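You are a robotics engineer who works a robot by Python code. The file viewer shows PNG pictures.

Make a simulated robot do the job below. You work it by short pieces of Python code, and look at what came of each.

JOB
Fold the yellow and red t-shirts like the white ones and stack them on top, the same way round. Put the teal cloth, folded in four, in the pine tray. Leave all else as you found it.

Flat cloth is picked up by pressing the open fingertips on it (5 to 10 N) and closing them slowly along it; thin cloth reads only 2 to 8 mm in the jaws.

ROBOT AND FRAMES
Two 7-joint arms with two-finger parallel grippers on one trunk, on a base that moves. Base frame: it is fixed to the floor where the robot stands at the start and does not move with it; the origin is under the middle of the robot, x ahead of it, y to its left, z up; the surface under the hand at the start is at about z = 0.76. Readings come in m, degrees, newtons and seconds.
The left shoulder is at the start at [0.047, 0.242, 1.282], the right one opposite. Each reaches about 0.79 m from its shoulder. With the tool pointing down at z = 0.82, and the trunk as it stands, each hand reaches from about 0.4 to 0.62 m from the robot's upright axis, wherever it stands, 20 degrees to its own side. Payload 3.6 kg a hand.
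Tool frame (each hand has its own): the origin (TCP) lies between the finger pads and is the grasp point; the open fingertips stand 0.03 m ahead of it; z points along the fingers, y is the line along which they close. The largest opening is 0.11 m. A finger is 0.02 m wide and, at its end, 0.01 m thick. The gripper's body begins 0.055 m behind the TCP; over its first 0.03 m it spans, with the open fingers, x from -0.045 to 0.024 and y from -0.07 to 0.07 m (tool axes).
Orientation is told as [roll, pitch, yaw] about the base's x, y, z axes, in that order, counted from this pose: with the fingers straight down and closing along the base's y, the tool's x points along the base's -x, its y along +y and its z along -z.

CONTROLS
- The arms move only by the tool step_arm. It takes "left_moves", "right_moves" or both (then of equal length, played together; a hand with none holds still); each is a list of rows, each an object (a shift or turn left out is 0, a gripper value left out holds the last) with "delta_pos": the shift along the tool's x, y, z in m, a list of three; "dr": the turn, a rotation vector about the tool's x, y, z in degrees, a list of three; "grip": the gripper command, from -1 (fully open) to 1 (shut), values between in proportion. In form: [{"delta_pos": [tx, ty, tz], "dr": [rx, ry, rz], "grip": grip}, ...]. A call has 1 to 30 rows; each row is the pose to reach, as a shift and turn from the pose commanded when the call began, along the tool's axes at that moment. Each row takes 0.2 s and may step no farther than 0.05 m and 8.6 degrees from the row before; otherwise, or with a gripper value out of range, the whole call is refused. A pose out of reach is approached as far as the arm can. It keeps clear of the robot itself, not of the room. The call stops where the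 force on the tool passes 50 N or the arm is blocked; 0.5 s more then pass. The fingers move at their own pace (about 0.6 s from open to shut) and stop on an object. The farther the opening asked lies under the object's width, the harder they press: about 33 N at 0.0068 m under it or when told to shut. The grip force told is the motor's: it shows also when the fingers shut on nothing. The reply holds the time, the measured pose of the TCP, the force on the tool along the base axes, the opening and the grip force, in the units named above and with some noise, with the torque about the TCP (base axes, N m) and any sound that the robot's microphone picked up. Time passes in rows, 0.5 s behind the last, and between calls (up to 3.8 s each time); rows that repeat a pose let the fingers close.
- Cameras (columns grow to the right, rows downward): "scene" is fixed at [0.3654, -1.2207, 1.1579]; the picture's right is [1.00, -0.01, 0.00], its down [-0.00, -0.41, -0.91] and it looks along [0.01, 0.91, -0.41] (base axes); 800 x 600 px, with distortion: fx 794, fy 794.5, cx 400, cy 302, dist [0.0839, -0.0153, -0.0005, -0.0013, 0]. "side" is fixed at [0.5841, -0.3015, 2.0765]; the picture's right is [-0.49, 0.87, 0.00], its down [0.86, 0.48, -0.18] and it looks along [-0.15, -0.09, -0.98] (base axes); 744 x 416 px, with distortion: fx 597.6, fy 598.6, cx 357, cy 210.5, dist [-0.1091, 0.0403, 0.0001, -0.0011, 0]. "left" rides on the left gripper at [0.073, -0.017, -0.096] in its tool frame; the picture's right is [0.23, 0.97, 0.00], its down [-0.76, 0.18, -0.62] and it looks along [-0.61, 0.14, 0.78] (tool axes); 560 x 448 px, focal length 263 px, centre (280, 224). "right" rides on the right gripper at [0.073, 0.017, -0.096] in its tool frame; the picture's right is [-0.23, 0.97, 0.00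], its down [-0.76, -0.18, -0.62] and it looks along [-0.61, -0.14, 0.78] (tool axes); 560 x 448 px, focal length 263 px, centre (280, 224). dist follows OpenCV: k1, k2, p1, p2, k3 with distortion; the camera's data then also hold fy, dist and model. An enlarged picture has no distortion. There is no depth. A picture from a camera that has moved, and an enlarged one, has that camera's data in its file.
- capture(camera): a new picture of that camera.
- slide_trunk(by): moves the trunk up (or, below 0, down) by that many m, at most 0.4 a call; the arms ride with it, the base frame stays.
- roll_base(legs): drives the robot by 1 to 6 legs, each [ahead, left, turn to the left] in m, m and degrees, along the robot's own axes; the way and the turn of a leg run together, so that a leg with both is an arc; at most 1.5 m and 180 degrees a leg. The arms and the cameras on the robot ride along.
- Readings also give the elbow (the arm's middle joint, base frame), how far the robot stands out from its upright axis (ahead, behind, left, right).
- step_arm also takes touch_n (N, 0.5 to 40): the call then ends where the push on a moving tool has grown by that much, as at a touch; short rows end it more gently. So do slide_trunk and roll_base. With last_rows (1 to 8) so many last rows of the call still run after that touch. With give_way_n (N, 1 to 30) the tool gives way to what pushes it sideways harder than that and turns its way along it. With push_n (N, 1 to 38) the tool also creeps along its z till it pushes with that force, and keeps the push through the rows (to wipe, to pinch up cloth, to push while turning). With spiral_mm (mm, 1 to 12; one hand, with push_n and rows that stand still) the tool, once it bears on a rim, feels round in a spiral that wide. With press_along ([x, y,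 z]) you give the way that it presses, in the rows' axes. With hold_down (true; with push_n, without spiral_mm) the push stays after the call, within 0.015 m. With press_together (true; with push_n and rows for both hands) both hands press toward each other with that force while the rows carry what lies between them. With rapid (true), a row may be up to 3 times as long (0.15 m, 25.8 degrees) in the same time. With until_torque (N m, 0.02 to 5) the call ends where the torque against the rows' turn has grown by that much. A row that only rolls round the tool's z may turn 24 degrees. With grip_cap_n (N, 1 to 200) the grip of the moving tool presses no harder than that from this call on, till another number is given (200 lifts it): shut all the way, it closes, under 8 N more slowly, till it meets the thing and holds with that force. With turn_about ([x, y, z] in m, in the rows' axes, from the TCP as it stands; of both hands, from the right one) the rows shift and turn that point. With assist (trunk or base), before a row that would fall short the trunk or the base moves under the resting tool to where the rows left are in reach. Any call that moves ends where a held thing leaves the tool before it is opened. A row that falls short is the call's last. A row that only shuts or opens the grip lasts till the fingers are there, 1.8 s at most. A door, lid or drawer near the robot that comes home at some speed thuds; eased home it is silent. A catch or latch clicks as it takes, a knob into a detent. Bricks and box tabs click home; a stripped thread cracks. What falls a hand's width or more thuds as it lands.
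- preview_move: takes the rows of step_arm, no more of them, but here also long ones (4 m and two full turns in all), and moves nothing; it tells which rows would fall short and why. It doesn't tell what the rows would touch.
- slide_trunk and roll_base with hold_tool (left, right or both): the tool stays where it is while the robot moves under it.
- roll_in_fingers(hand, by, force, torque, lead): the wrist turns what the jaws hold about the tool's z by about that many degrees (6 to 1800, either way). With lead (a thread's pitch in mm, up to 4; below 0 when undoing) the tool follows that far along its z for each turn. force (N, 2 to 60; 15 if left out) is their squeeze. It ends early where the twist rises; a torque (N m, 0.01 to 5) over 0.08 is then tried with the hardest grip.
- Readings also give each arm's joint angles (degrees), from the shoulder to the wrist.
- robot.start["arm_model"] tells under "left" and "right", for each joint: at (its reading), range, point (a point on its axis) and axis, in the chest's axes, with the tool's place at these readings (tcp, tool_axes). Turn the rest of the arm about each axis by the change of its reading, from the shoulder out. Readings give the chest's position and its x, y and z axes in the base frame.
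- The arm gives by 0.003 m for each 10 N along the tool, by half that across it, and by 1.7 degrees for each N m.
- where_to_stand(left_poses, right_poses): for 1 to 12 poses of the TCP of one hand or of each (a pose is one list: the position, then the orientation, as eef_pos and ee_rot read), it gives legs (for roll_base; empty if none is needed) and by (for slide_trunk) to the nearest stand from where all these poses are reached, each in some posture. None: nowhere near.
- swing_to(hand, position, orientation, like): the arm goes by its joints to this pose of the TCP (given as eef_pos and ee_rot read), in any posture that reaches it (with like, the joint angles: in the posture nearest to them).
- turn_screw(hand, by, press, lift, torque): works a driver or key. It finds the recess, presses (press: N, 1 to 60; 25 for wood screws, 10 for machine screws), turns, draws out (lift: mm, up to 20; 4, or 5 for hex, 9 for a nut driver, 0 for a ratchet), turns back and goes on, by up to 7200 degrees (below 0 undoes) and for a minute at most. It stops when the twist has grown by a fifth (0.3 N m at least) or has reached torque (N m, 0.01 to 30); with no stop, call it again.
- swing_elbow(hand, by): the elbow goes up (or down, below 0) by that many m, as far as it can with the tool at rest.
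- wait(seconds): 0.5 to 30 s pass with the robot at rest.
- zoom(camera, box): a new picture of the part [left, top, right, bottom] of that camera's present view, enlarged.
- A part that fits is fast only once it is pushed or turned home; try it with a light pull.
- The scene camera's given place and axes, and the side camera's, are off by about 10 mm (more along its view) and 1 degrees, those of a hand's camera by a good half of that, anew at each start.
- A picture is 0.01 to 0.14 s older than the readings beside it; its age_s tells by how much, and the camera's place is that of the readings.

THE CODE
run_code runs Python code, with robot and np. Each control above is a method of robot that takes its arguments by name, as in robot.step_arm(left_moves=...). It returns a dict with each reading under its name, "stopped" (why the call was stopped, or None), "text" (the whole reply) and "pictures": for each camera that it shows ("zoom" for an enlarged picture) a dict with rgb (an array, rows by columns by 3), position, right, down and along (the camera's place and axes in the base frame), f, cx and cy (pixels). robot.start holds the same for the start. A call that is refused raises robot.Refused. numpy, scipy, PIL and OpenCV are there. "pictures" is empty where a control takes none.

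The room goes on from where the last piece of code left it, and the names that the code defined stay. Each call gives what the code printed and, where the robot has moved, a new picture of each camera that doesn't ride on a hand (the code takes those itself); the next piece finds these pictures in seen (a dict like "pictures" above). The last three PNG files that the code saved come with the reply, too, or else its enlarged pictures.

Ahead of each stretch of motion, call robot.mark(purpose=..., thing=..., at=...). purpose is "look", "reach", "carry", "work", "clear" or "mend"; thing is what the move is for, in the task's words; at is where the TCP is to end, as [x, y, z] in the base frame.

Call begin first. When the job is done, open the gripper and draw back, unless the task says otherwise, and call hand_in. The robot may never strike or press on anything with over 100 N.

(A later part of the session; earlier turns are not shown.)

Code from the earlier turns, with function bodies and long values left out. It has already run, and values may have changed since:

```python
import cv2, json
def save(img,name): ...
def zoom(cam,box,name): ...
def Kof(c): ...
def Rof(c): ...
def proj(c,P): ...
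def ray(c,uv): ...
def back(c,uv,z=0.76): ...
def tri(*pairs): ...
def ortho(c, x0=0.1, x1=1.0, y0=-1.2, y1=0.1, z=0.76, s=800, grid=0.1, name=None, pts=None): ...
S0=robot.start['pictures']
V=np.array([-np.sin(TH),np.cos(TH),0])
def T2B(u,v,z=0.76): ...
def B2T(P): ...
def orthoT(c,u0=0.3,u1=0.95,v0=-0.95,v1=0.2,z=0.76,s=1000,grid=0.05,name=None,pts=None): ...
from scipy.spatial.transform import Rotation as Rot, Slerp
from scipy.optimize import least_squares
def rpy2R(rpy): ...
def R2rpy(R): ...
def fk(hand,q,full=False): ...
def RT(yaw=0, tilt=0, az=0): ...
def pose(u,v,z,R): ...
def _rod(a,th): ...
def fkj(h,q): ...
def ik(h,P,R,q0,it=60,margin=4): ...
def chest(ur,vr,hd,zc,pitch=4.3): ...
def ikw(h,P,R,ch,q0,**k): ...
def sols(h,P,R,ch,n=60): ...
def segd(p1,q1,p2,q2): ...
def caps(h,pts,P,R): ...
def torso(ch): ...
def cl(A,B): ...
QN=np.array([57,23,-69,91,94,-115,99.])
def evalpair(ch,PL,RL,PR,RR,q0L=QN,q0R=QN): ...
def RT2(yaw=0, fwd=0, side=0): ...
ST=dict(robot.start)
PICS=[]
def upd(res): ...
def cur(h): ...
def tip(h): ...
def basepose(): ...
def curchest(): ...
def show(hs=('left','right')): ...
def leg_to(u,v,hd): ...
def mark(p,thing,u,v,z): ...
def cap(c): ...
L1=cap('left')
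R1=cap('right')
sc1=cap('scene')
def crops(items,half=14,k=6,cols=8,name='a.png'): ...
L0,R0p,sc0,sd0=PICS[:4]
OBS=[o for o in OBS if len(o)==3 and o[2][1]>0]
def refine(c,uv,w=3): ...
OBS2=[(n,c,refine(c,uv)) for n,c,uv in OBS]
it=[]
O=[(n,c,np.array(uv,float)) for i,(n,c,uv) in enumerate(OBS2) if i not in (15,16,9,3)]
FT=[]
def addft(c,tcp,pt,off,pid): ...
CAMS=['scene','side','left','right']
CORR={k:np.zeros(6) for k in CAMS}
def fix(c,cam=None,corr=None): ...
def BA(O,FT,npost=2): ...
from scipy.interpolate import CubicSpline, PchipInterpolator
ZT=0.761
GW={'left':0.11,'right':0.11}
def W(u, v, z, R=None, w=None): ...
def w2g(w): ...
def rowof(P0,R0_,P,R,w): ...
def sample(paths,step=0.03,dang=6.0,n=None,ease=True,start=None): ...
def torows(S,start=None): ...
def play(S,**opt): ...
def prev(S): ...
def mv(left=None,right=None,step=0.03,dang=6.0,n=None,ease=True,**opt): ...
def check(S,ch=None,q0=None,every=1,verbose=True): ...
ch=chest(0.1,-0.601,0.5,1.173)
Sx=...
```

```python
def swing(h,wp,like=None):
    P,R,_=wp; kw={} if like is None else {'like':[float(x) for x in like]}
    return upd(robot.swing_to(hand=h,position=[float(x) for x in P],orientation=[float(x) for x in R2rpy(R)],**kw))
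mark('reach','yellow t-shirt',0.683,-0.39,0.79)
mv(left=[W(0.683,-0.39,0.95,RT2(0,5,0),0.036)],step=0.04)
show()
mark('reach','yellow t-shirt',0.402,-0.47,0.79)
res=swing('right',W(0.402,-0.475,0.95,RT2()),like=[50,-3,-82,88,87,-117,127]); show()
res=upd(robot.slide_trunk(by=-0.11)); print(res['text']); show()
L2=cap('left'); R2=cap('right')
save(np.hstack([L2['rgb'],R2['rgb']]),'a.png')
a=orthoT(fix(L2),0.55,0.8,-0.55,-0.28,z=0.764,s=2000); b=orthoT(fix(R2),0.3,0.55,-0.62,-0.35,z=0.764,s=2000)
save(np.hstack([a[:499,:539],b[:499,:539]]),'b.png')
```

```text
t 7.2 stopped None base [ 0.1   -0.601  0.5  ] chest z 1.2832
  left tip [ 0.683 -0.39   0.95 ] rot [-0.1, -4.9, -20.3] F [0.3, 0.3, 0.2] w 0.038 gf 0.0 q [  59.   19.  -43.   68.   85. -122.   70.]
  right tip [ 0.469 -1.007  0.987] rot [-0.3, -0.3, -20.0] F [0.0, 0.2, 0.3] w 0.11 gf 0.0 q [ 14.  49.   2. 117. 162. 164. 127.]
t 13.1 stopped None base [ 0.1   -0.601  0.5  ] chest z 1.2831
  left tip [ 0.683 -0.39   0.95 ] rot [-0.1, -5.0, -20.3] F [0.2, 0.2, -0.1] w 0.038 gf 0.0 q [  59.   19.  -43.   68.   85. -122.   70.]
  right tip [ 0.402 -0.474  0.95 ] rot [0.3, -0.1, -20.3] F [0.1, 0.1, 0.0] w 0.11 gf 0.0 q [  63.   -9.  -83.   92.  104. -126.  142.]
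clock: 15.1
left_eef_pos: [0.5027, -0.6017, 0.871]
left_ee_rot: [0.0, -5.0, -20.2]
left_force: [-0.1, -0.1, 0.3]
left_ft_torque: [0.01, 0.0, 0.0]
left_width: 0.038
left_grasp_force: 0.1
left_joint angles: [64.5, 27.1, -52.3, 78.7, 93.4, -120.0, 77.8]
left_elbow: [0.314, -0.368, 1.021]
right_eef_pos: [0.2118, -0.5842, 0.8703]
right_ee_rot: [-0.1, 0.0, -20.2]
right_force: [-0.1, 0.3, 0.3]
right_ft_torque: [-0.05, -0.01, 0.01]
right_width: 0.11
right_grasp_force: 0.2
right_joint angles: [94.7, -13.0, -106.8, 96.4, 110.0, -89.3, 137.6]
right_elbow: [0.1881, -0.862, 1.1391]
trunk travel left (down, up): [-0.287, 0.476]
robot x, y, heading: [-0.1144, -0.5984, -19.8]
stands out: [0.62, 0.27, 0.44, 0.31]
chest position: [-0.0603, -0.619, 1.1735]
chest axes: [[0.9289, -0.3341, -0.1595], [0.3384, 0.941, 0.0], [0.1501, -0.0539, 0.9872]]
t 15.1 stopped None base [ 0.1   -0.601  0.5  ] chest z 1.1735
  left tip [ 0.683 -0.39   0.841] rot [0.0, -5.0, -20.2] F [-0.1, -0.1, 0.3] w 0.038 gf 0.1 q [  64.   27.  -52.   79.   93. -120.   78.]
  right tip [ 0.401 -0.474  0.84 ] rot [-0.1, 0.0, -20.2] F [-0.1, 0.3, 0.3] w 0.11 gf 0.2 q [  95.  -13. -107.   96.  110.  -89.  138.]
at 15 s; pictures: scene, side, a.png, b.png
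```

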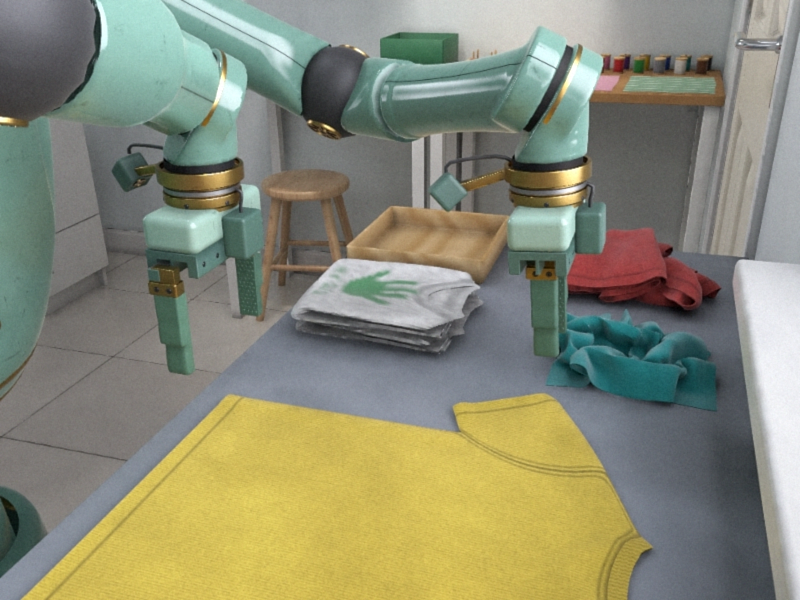

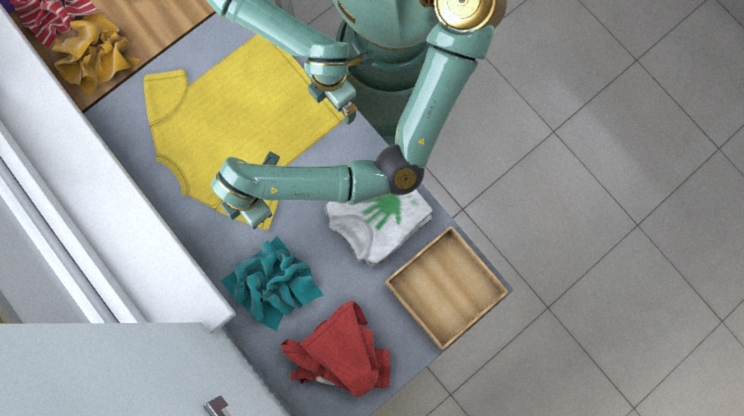

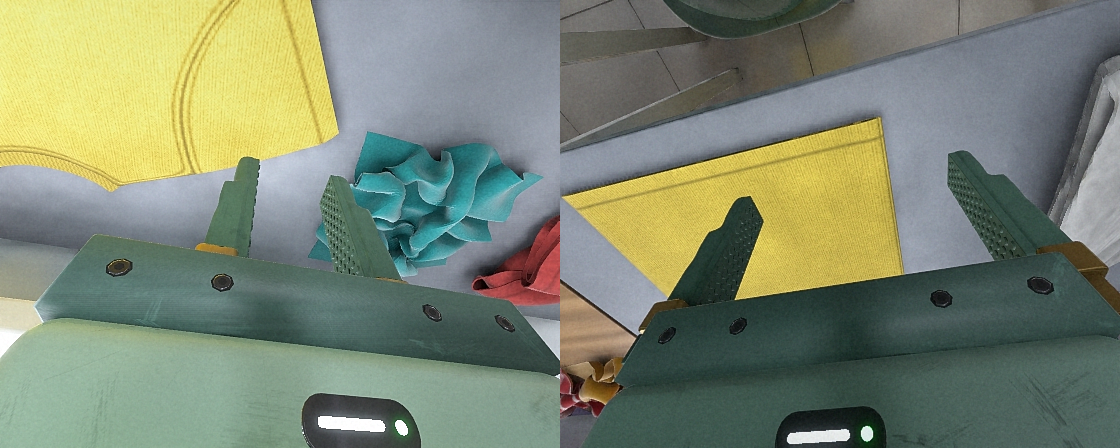

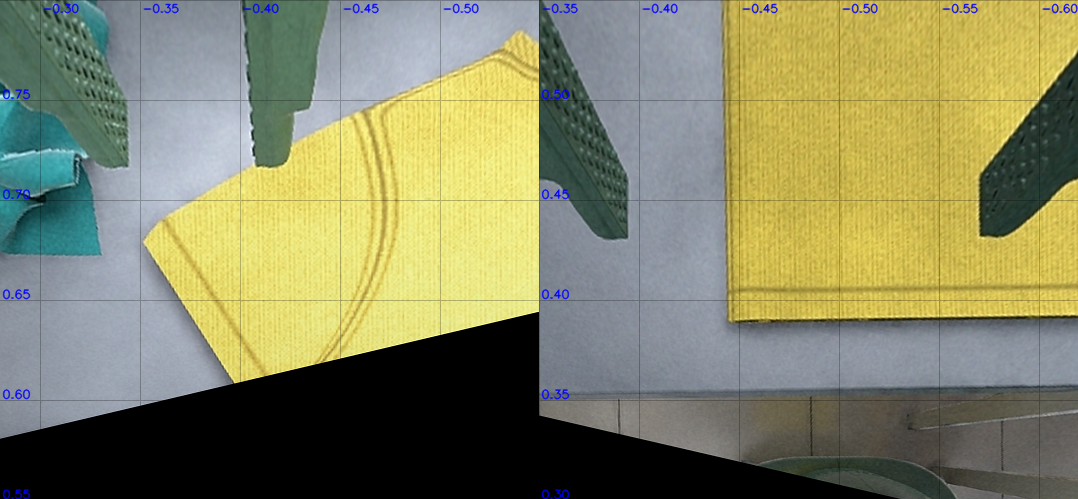

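```python
def still(hs,n): return {h+'_moves':[{'delta_pos':[0,0,0]} for _ in range(n)] for h in hs}
mv(left=[W(0.680,-0.386,0.770,RT2(0,5,0),0.036)],right=[W(0.404,-0.467,0.770,RT2(),0.031)],step=0.02)
show()
res=upd(robot.step_arm(**still(['left','right'],6),push_n=6)); print(res['text']); show()
L3=cap('left'); R3=cap('right')
save(np.hstack([L3['rgb'],R3['rgb']]),'a.png')
```

```text
t 17.2 stopped None base [ 0.1   -0.601  0.5  ] chest z 1.1734
  left tip [ 0.68  -0.386  0.769] rot [0.0, -4.8, -20.3] F [0.4, -0.5, 0.4] w 0.038 gf 0.0 q [  58.   25.  -53.   73.   82. -108.   68.]
  right tip [ 0.405 -0.467  0.769] rot [0.0, 0.0, -20.2] F [-0.1, -0.2, 0.2] w 0.031 gf 0.1 q [  85.  -15. -112.   88.  101.  -85.  132.]
clock: 18.5
left_eef_pos: [0.5017, -0.5973, 0.7949]
left_ee_rot: [0.2, -4.8, -20.3]
left_force: [-1.6, 1.1, 6.2]
left_mean force: [-0.51, 0.49, 3.43]
left_ft_torque: [0.1, -0.02, 0.02]
left_width: 0.0381
left_grasp_force: 0.0
left_joint angles: [58.3, 24.7, -52.7, 71.5, 81.5, -107.1, 67.2]
left_elbow: [0.2971, -0.3739, 0.9919]
right_eef_pos: [0.2175, -0.5782, 0.794]
right_ee_rot: [-0.1, 0.0, -20.2]
right_force: [0.6, -0.3, 5.7]
right_mean force: [0.2, -0.09, 2.44]
right_ft_torque: [-0.1, -0.01, 0.03]
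right_width: 0.031
right_grasp_force: 0.1
right_joint angles: [84.5, -15.3, -112.9, 86.8, 100.5, -84.2, 132.1]
right_elbow: [0.178, -0.8461, 1.0848]
left joints allow a turn about the tool's z of: [240.0, -120.0]
right joints allow a turn about the tool's z of: [40.0, -300.0]
trunk travel left (down, up): [-0.287, 0.476]
robot x, y, heading: [-0.1143, -0.5984, -19.8]
stands out: [0.62, 0.27, 0.43, 0.31]
chest position: [-0.0603, -0.619, 1.1735]
chest axes: [[0.929, -0.334, -0.1594], [0.3384, 0.941, 0.0001], [0.1499, -0.054, 0.9872]]
t 18.5 stopped None base [ 0.1   -0.601  0.5  ] chest z 1.1735
  left tip [ 0.68  -0.386  0.765] rot [0.2, -4.8, -20.3] F [-1.6, 1.1, 6.2] w 0.0381 gf 0.0 q [  58.   25.  -53.   72.   82. -107.   67.]
  right tip [ 0.405 -0.467  0.764] rot [-0.1, 0.0, -20.2] F [0.6, -0.3, 5.7] w 0.031 gf 0.1 q [  84.  -15. -113.   87.  100.  -84.  132.]
at 19 s; pictures: scene, side, a.png
```

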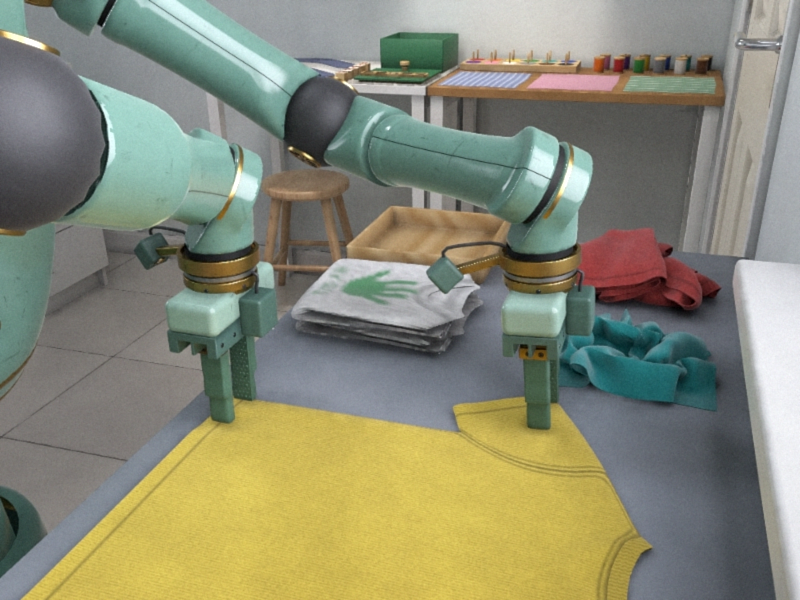

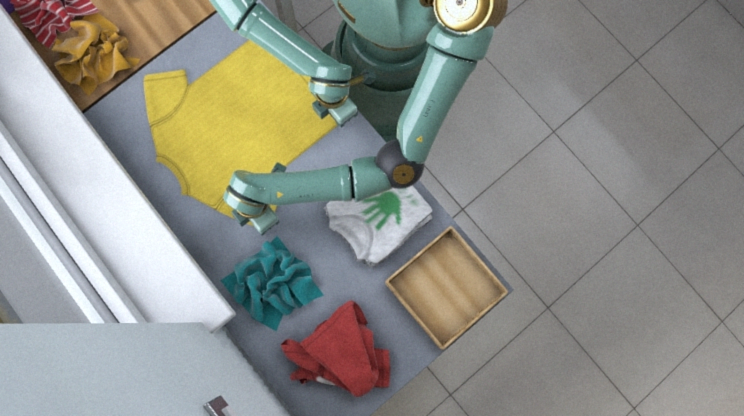

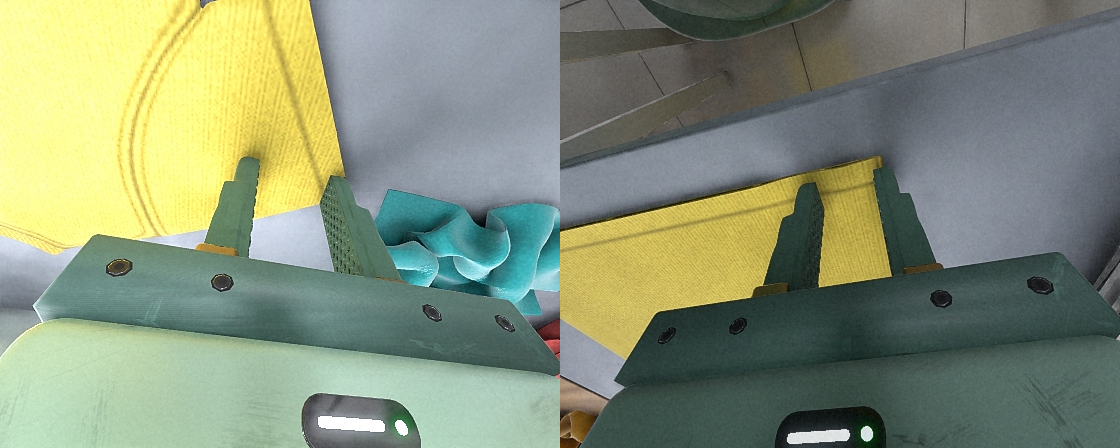

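```python
def pinch(spec,push=6,n=5,wend=0.005):
    # spec: hand -> base-frame vector toward the finger that stays still (or None), fraction
    kw={}
    for h,d in spec.items():
        P,R=cur(h); w0=ST[h+'_width']; rows=[]
        ws=list(np.linspace(w0,0.013,n)[1:])+[0.0,0.0,0.0]
        for w in ws:
            sh=np.zeros(3) if d is None else np.asarray(d)*(w0-max(w,wend))/2
            rows.append({'delta_pos':[float(x) for x in R.T@sh],'grip':w2g(w)})
        kw[h+'_moves']=rows; GW[h]=0.0
    return upd(robot.step_arm(**kw,push_n=push))
def zc(cam,u,v,z,half,name=None):
    c=fix(S0[cam],cam); p=proj(c,T2B(u,v,z))[0]; H,Wd=c['rgb'].shape[:2]; hy=half*H/Wd
    x=np.clip(p[0],half,Wd-half); y=np.clip(p[1],hy,H-hy)
    z_=robot.zoom(camera=cam,box=[float(x-half),float(y-hy),float(x+half),float(y+hy)])['pictures']['zoom']; z_['cam']=cam
    if name: save(z_['rgb'],name)
    return z_
def hands(name='a.png'):
    a=cap('left'); b=cap('right'); save(np.hstack([a['rgb'],b['rgb']]),name); return a,b
res=pinch({'left':-V,'right':-V}); show()
hands(); zc('scene',0.54,-0.44,0.78,220,'b.png');
```

```text
t 20.1 stopped None base [ 0.1   -0.601  0.5  ] chest z 1.1735
  left tip [ 0.68  -0.402  0.765] rot [0.5, -5.2, -20.4] F [0.4, 1.8, 6.0] w 0.0041 gf 19.6 q [  58.   23.  -54.   72.   81. -108.   69.]
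  right tip [ 0.405 -0.479  0.764] rot [0.2, 0.1, -20.2] F [0.9, 1.9, 5.9] w 0.0047 gf 9.8 q [  85.  -13. -113.   90.   99.  -84.  133.]
at 20 s; pictures: scene, side, a.png, b.png
```

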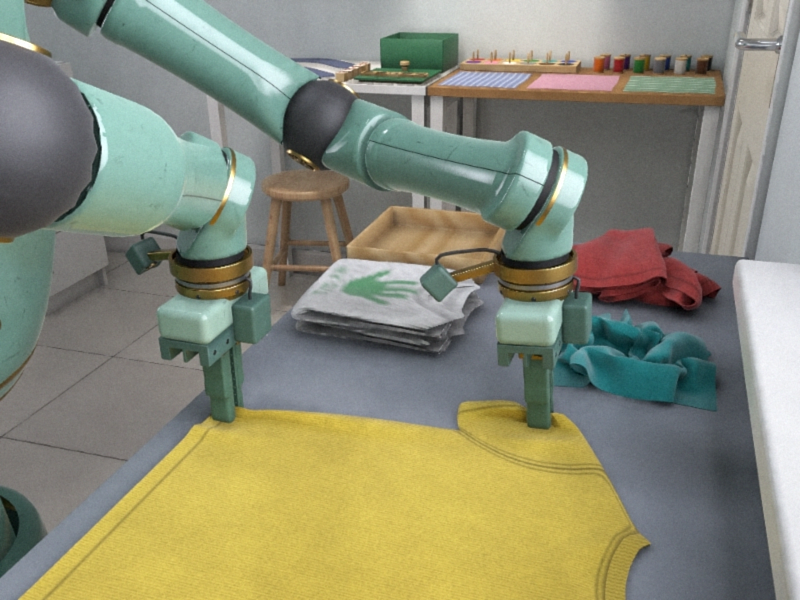

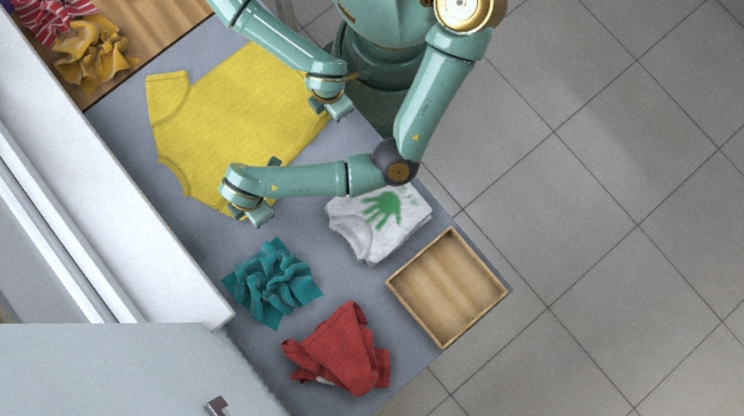

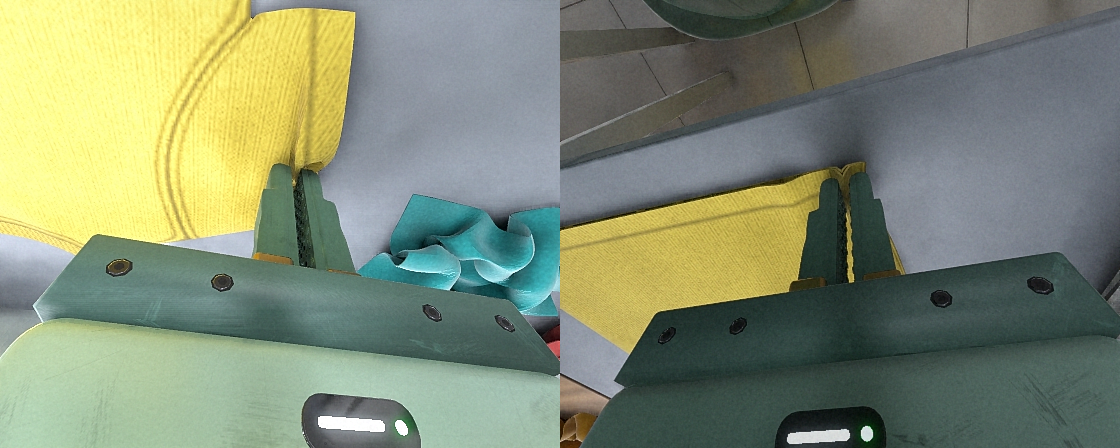

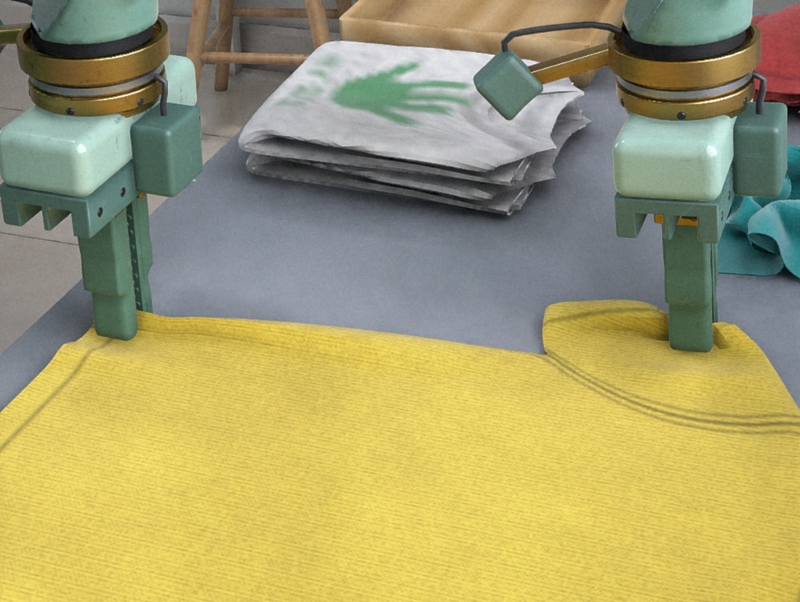

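```python
def zh(cam,box):
    z_=robot.zoom(camera=cam,box=box)['pictures']['zoom']; z_['cam']=cam; return z_
a=zh('left',[230,120,370,232]); b=zh('right',[210,120,350,232])
save(np.hstack([a['rgb'],b['rgb']]),'a.png')
def top(u0=0.33,u1=0.85,v0=-0.88,v1=-0.3,z=0.765,s=1600,name='o1.png',grid=0.05,pts=None):
    c=fix(S0['side'],'side'); q=proj(c,[T2B(u,v,z) for u in(u0,u1) for v in (v0,v1)])
    box=[float(max(0,q[:,0].min())),float(max(0,q[:,1].min())),float(min(744,q[:,0].max())),float(min(416,q[:,1].max()))]
    z_=robot.zoom(camera='side',box=box)['pictures']['zoom']; z_['cam']='side'
    return orthoT(fix(z_),u0,u1,v0,v1,z=z,s=s,name=name,grid=grid,pts=pts)
top();
```

```text
at 20 s; pictures: a.png, o1.png
```

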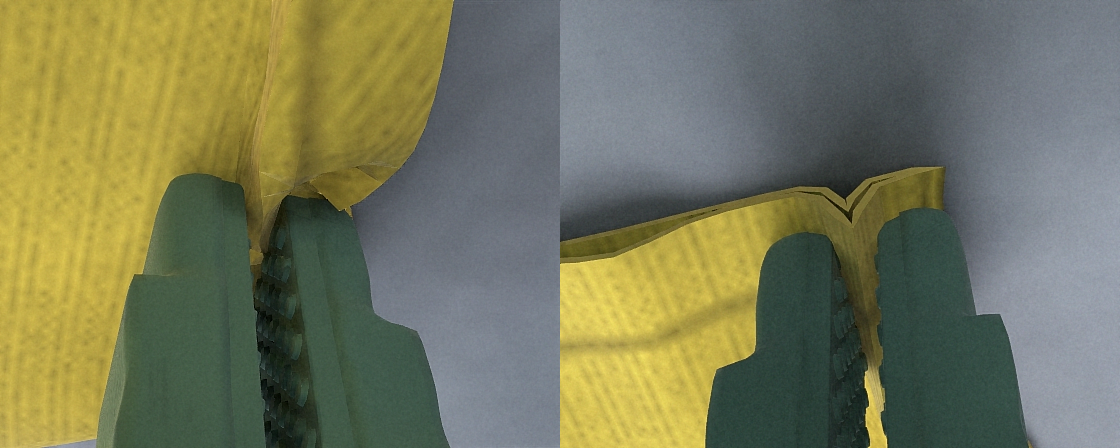

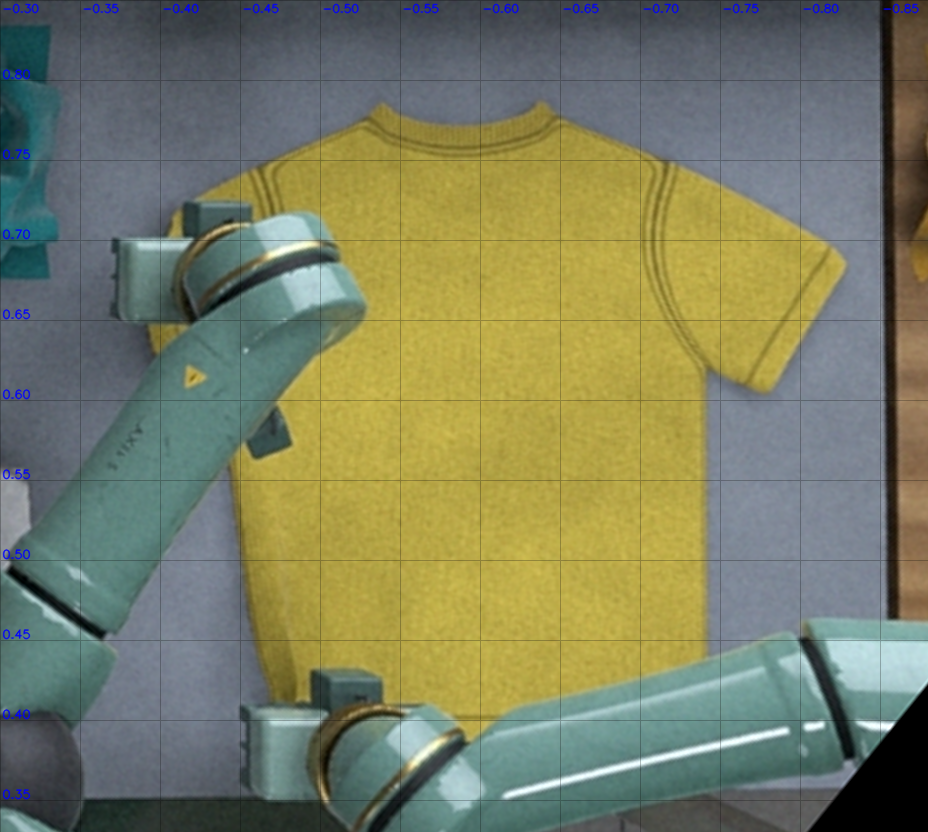

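```python
ZC=0.764
Lp=[W(0.680,-0.416,ZC+0.040,RT2(0,7,0)),W(0.680,-0.455,ZC+0.075,RT2(0,9,4)),W(0.680,-0.508,ZC+0.088,RT2(0,11,8)),W(0.680,-0.570,ZC+0.058,RT2(0,13,12)),W(0.680,-0.607,ZC+0.012,RT2(0,15,15))]
Rp=[W(0.405,-0.484,ZC+0.016,RT2(0,0,3)),W(0.405,-0.496,ZC+0.028,RT2(0,0,10)),W(0.405,-0.512,ZC+0.032,RT2(0,0,18)),W(0.405,-0.528,ZC+0.023,RT2(0,0,26)),W(0.405,-0.537,ZC+0.011,RT2(0,0,32))]
S=sample({'left':Lp,'right':Rp},step=0.02)
print(len(S['left']),check(S,every=3,verbose=False)); t=prev(S); print(t)
```

```text
18 {'e': 0.0, 'arm': 0.064, 'tor': 0.022, 'sill': 0.119}
every row is in reach
at 20 s; pictures: scene, side
```

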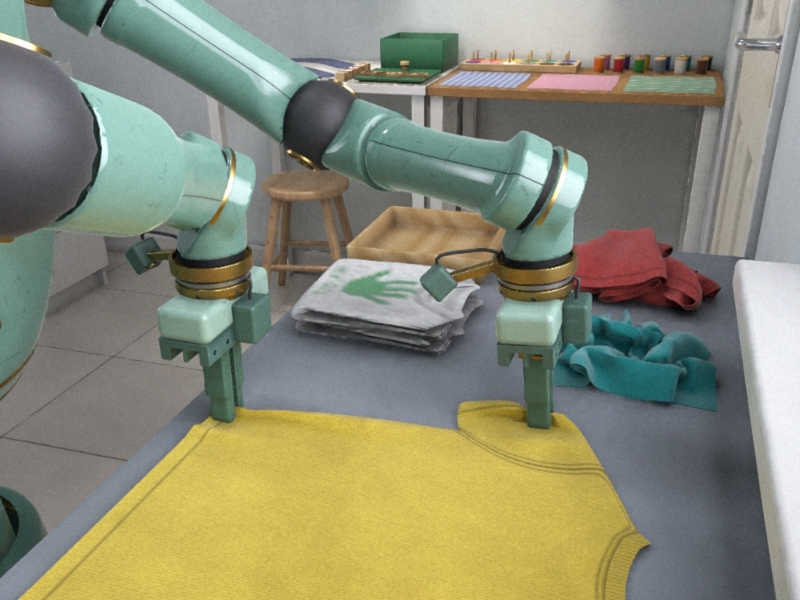

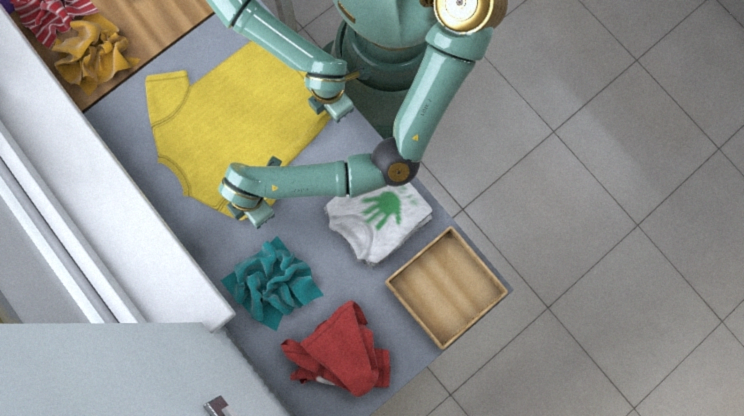

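```python
mark('work','yellow t-shirt',0.68,-0.607,0.80)
play(S); show()
hands(); zc('scene',0.56,-0.54,0.78,270,'b.png'); top();
```

```text
t 24.0 stopped None base [ 0.1   -0.601  0.5  ] chest z 1.1734
  left tip [ 0.68  -0.608  0.775] rot [14.8, -14.5, -23.9] F [0.1, 0.5, 0.6] w 0.0036 gf 33.0 q [  68.  -10.  -72.   49.   66. -108.   88.]
  right tip [ 0.405 -0.538  0.773] rot [31.7, -0.1, -20.3] F [0.2, -0.2, 0.6] w 0.0045 gf 9.9 q [  74.   22. -109.  118.   60.  -56.  124.]
at 24 s; pictures: scene, side, a.png, b.png, o1.png
```

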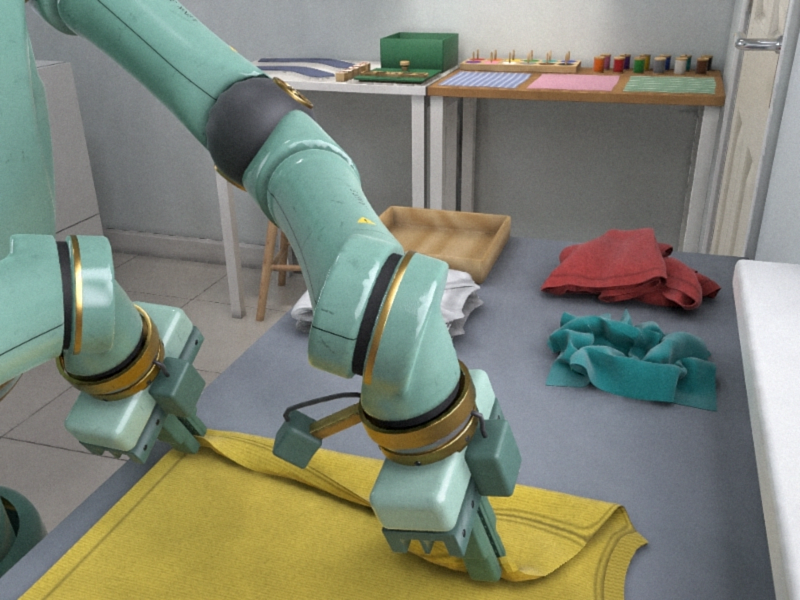

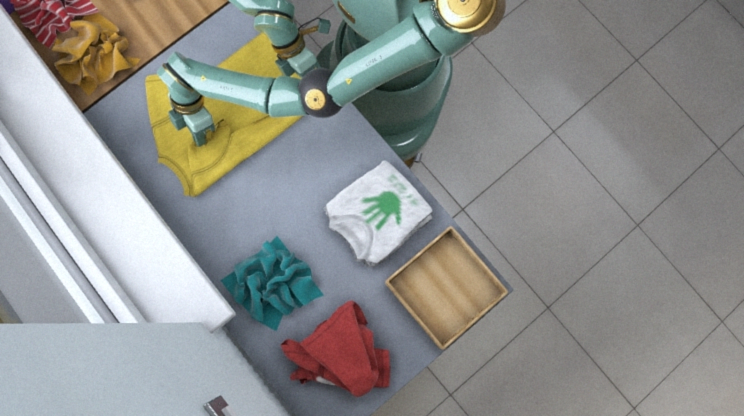

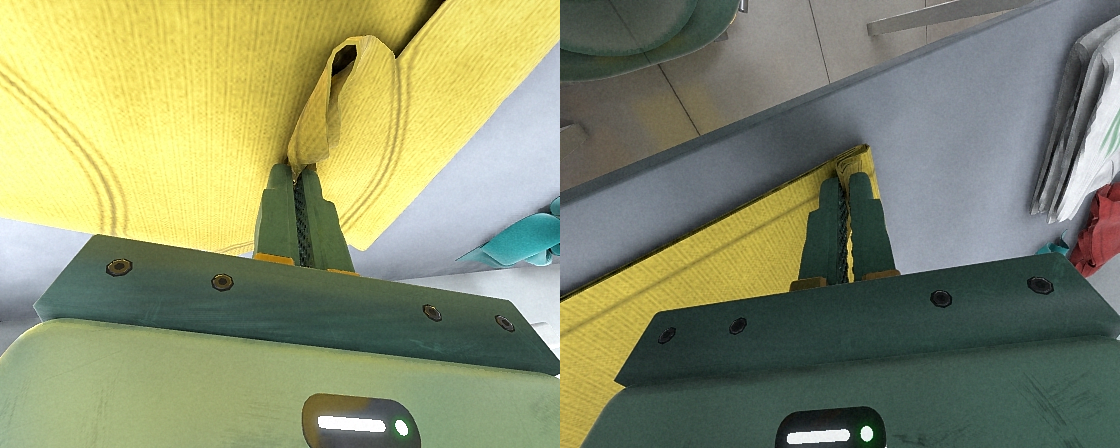

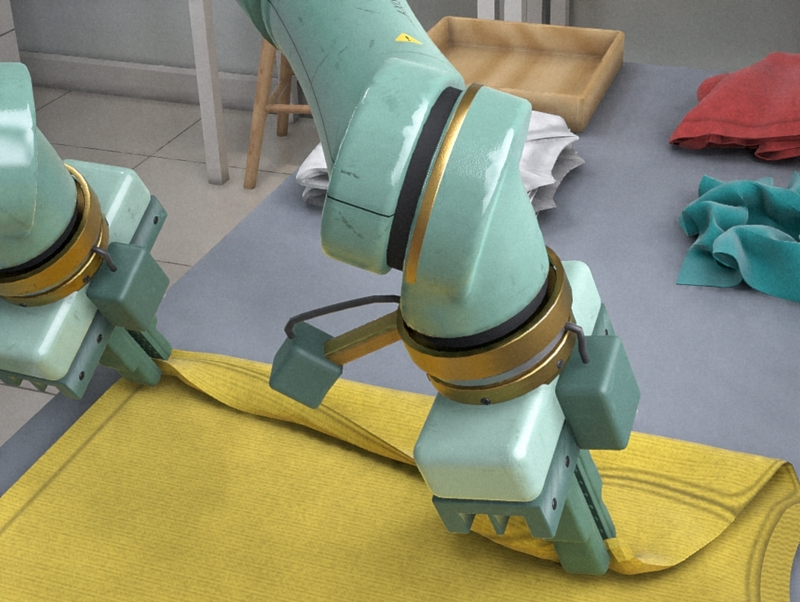

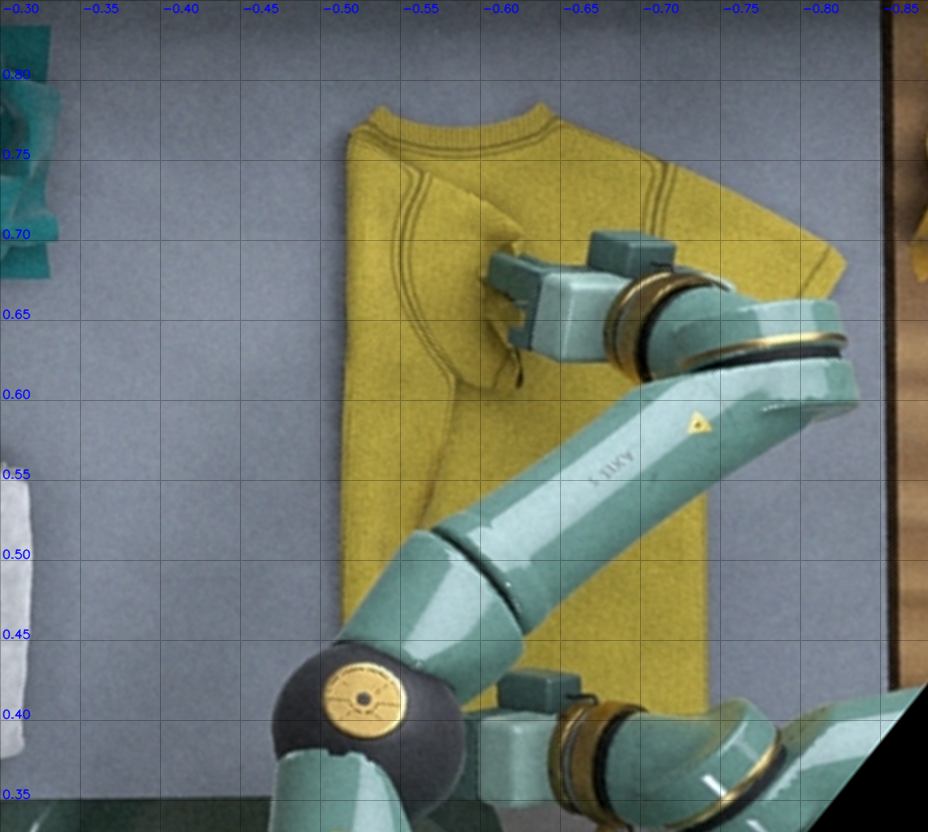

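```python
mark('clear','yellow t-shirt',0.66,-0.68,0.86)
Lp=[W(0.680,-0.613,0.777,RT2(0,15,12),0.028),W(0.680,-0.645,0.775,RT2(0,18,6),0.036),W(0.678,-0.678,0.779,RT2(0,20,0)),W(0.63,-0.68,0.84,RT2(0,15,0))]
Rp=[W(0.405,-0.544,0.776,RT2(0,0,22),0.026),W(0.405,-0.572,0.775,RT2(0,0,12),0.031),W(0.405,-0.60,0.779,RT2(0,0,8)),W(0.41,-0.68,0.84,RT2(0,0,0))]
S=sample({'left':Lp,'right':Rp},step=0.015,dang=4)
print(len(S['left']),check(S,every=3,verbose=False)); t=prev(S); print(t)
if t.startswith('every row'):
    play(S); show()
    hands(); zc('scene',0.56,-0.54,0.78,270,'b.png'); top();
```

```text
18 {'e': 0.0, 'arm': 0.035, 'tor': 0.019, 'sill': 0.139}
every row is in reach
t 28.5 stopped None base [ 0.1   -0.601  0.5  ] chest z 1.1733
  left tip [ 0.63 -0.68  0.84] rot [0.1, -15.0, -20.5] F [0.3, 0.1, 0.2] w 0.0358 gf 0.0 q [  66.   -8.  -67.   71.   75. -117.  104.]
  right tip [ 0.41 -0.68  0.84] rot [0.3, -0.2, -20.6] F [-0.1, 0.1, 0.3] w 0.0306 gf 0.0 q [ 100.   24. -116.  132.   97.  -83.  135.]
at 29 s; pictures: scene, side, a.png, b.png, o1.png
```

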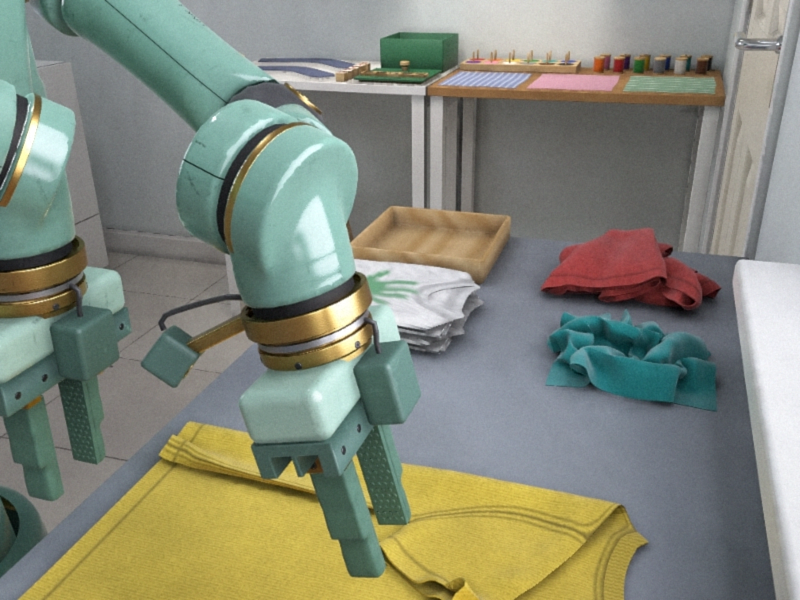

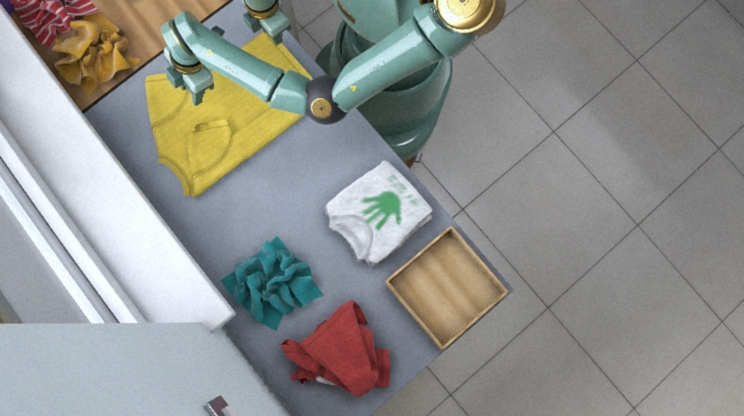

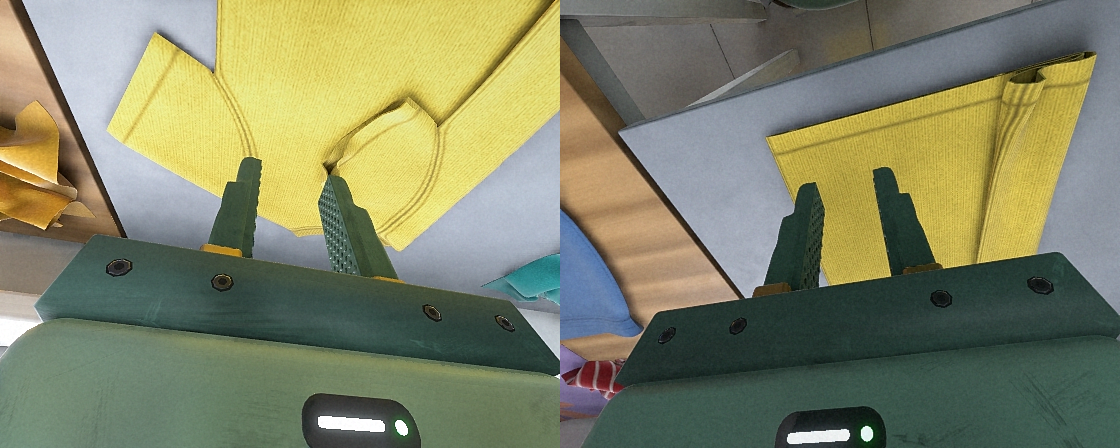

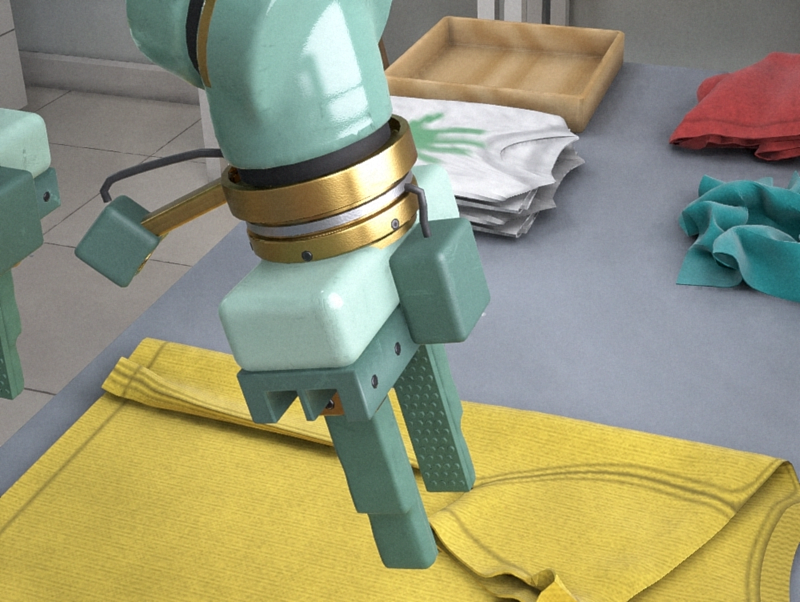

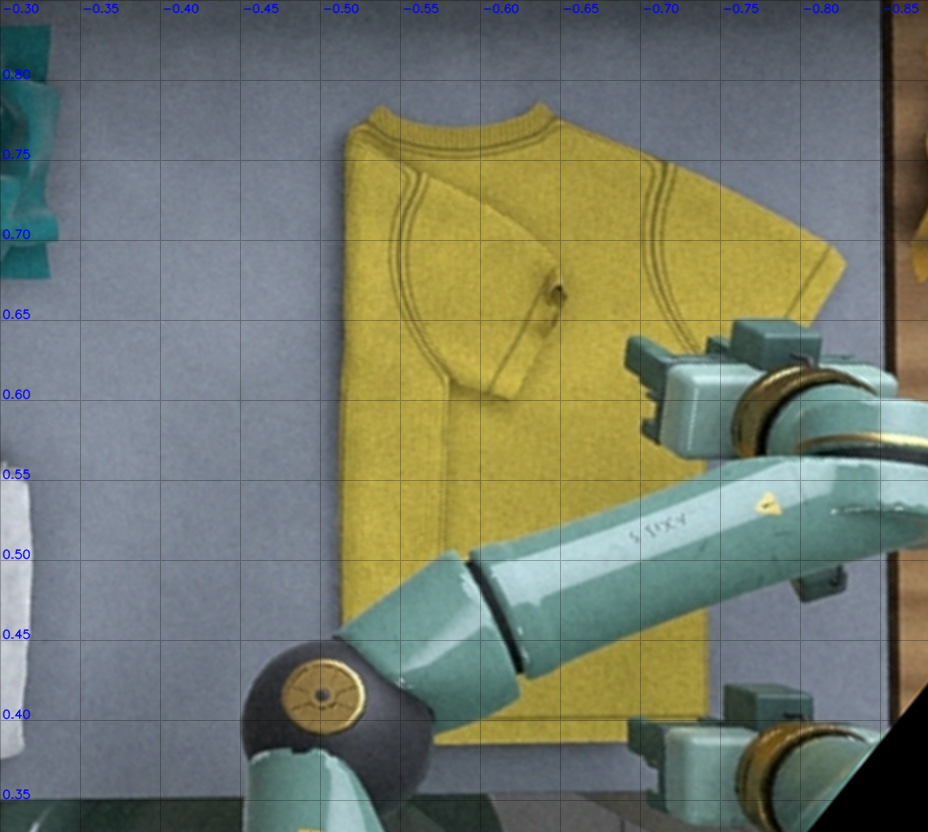

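```python
La,Ra=PICS[-2],PICS[-1]
a=orthoT(fix(La),0.55,0.8,-0.87,-0.5,z=0.764,s=2000); b=orthoT(fix(Ra),0.33,0.58,-0.8,-0.45,z=0.764,s=2000)
save(np.hstack([a[:499],b[:499]]),'b.png')
z_=zh('right',[400,20,560,148]); save(z_['rgb'],'a.png')
```

```text
at 29 s; pictures: b.png, a.png
```

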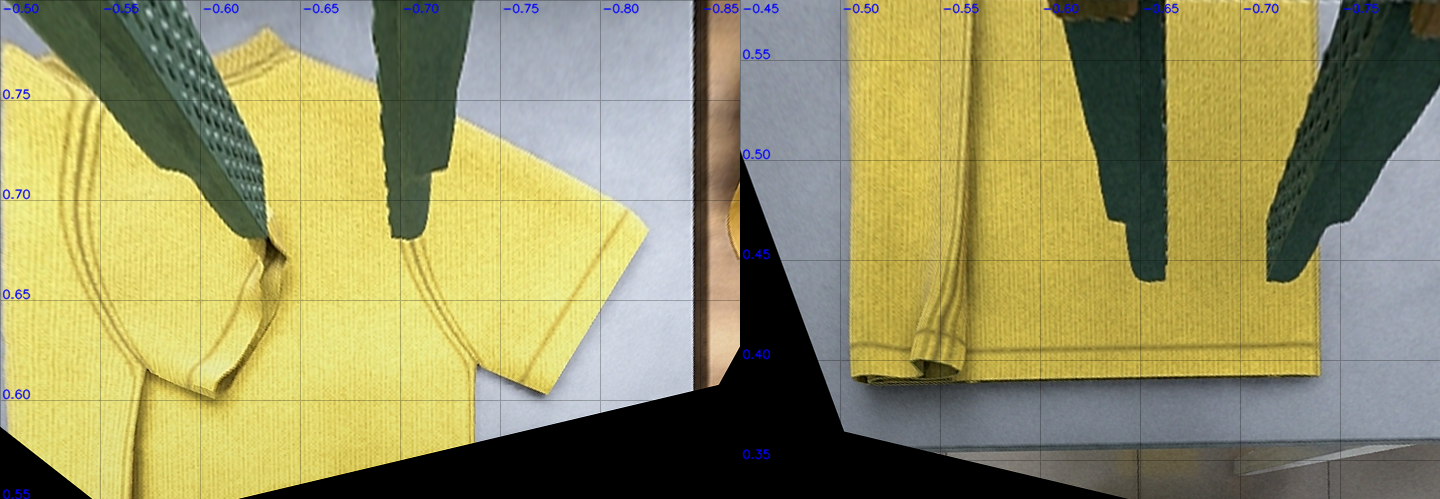

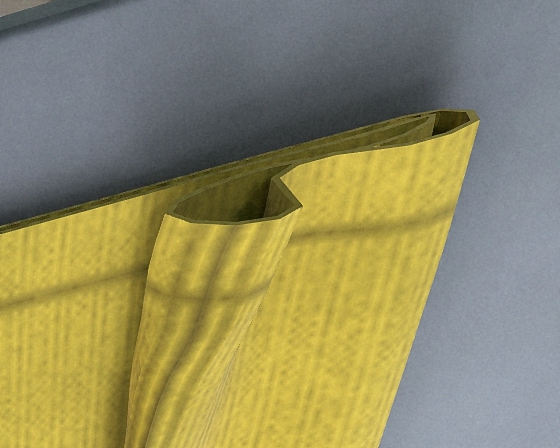

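```python
Lp=[W(0.58,-0.61,0.845,RT2(0,8,0),0.031),W(0.46,-0.62,0.84,RT2(0,0,0)),W(0.408,-0.70,0.815,RT2()),W(0.407,-0.7185,0.770,RT2())]
Rp=[W(0.45,-0.82,0.845,RT2(0,0,0),0.036),W(0.59,-0.83,0.84,RT2(0,3,0)),W(0.675,-0.797,0.815,RT2(0,5,0)),W(0.684,-0.792,0.770,RT2(0,5,0))]
S=sample({'left':Lp,'right':Rp},step=0.03)
ck=check(S,every=2,verbose=False); print(len(S['left']),ck); t=prev(S); print(t)
if t.startswith('every row') and ck['arm']>0.015:
    mark('reach','yellow t-shirt',0.684,-0.792,0.795)
    play(S); show()
    upd(robot.step_arm(**still(['left','right'],5),push_n=6)); show()
    hands()
```

```text
19 {'e': 0.0, 'arm': 0.037, 'tor': 0.025, 'sill': 0.116}
every row is in reach
t 33.4 stopped None base [ 0.1   -0.601  0.5  ] chest z 1.1733
  left tip [ 0.407 -0.718  0.771] rot [0.3, 0.2, -20.2] F [0.1, -0.2, 0.6] w 0.0308 gf 0.1 q [  53.   -9.  -83.   91.   89. -127.  136.]
  right tip [ 0.683 -0.792  0.77 ] rot [-0.1, -4.7, -20.3] F [0.0, 0.1, 0.1] w 0.0346 gf 0.0 q [  90.   28. -110.   72.  105.  -72.   69.]
t 34.7 stopped None base [ 0.1   -0.601  0.5  ] chest z 1.1735
  left tip [ 0.406 -0.718  0.763] rot [0.4, 0.2, -20.2] F [0.8, 1.0, 7.0] w 0.0308 gf 0.5 q [  52.   -9.  -83.   90.   87. -126.  135.]
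  right tip [ 0.684 -0.791  0.767] rot [-0.2, -4.7, -20.3] F [-0.9, 0.0, 5.2] w 0.0346 gf 0.0 q [  89.   27. -109.   71.  105.  -72.   68.]
at 35 s; pictures: scene, side, a.png
```

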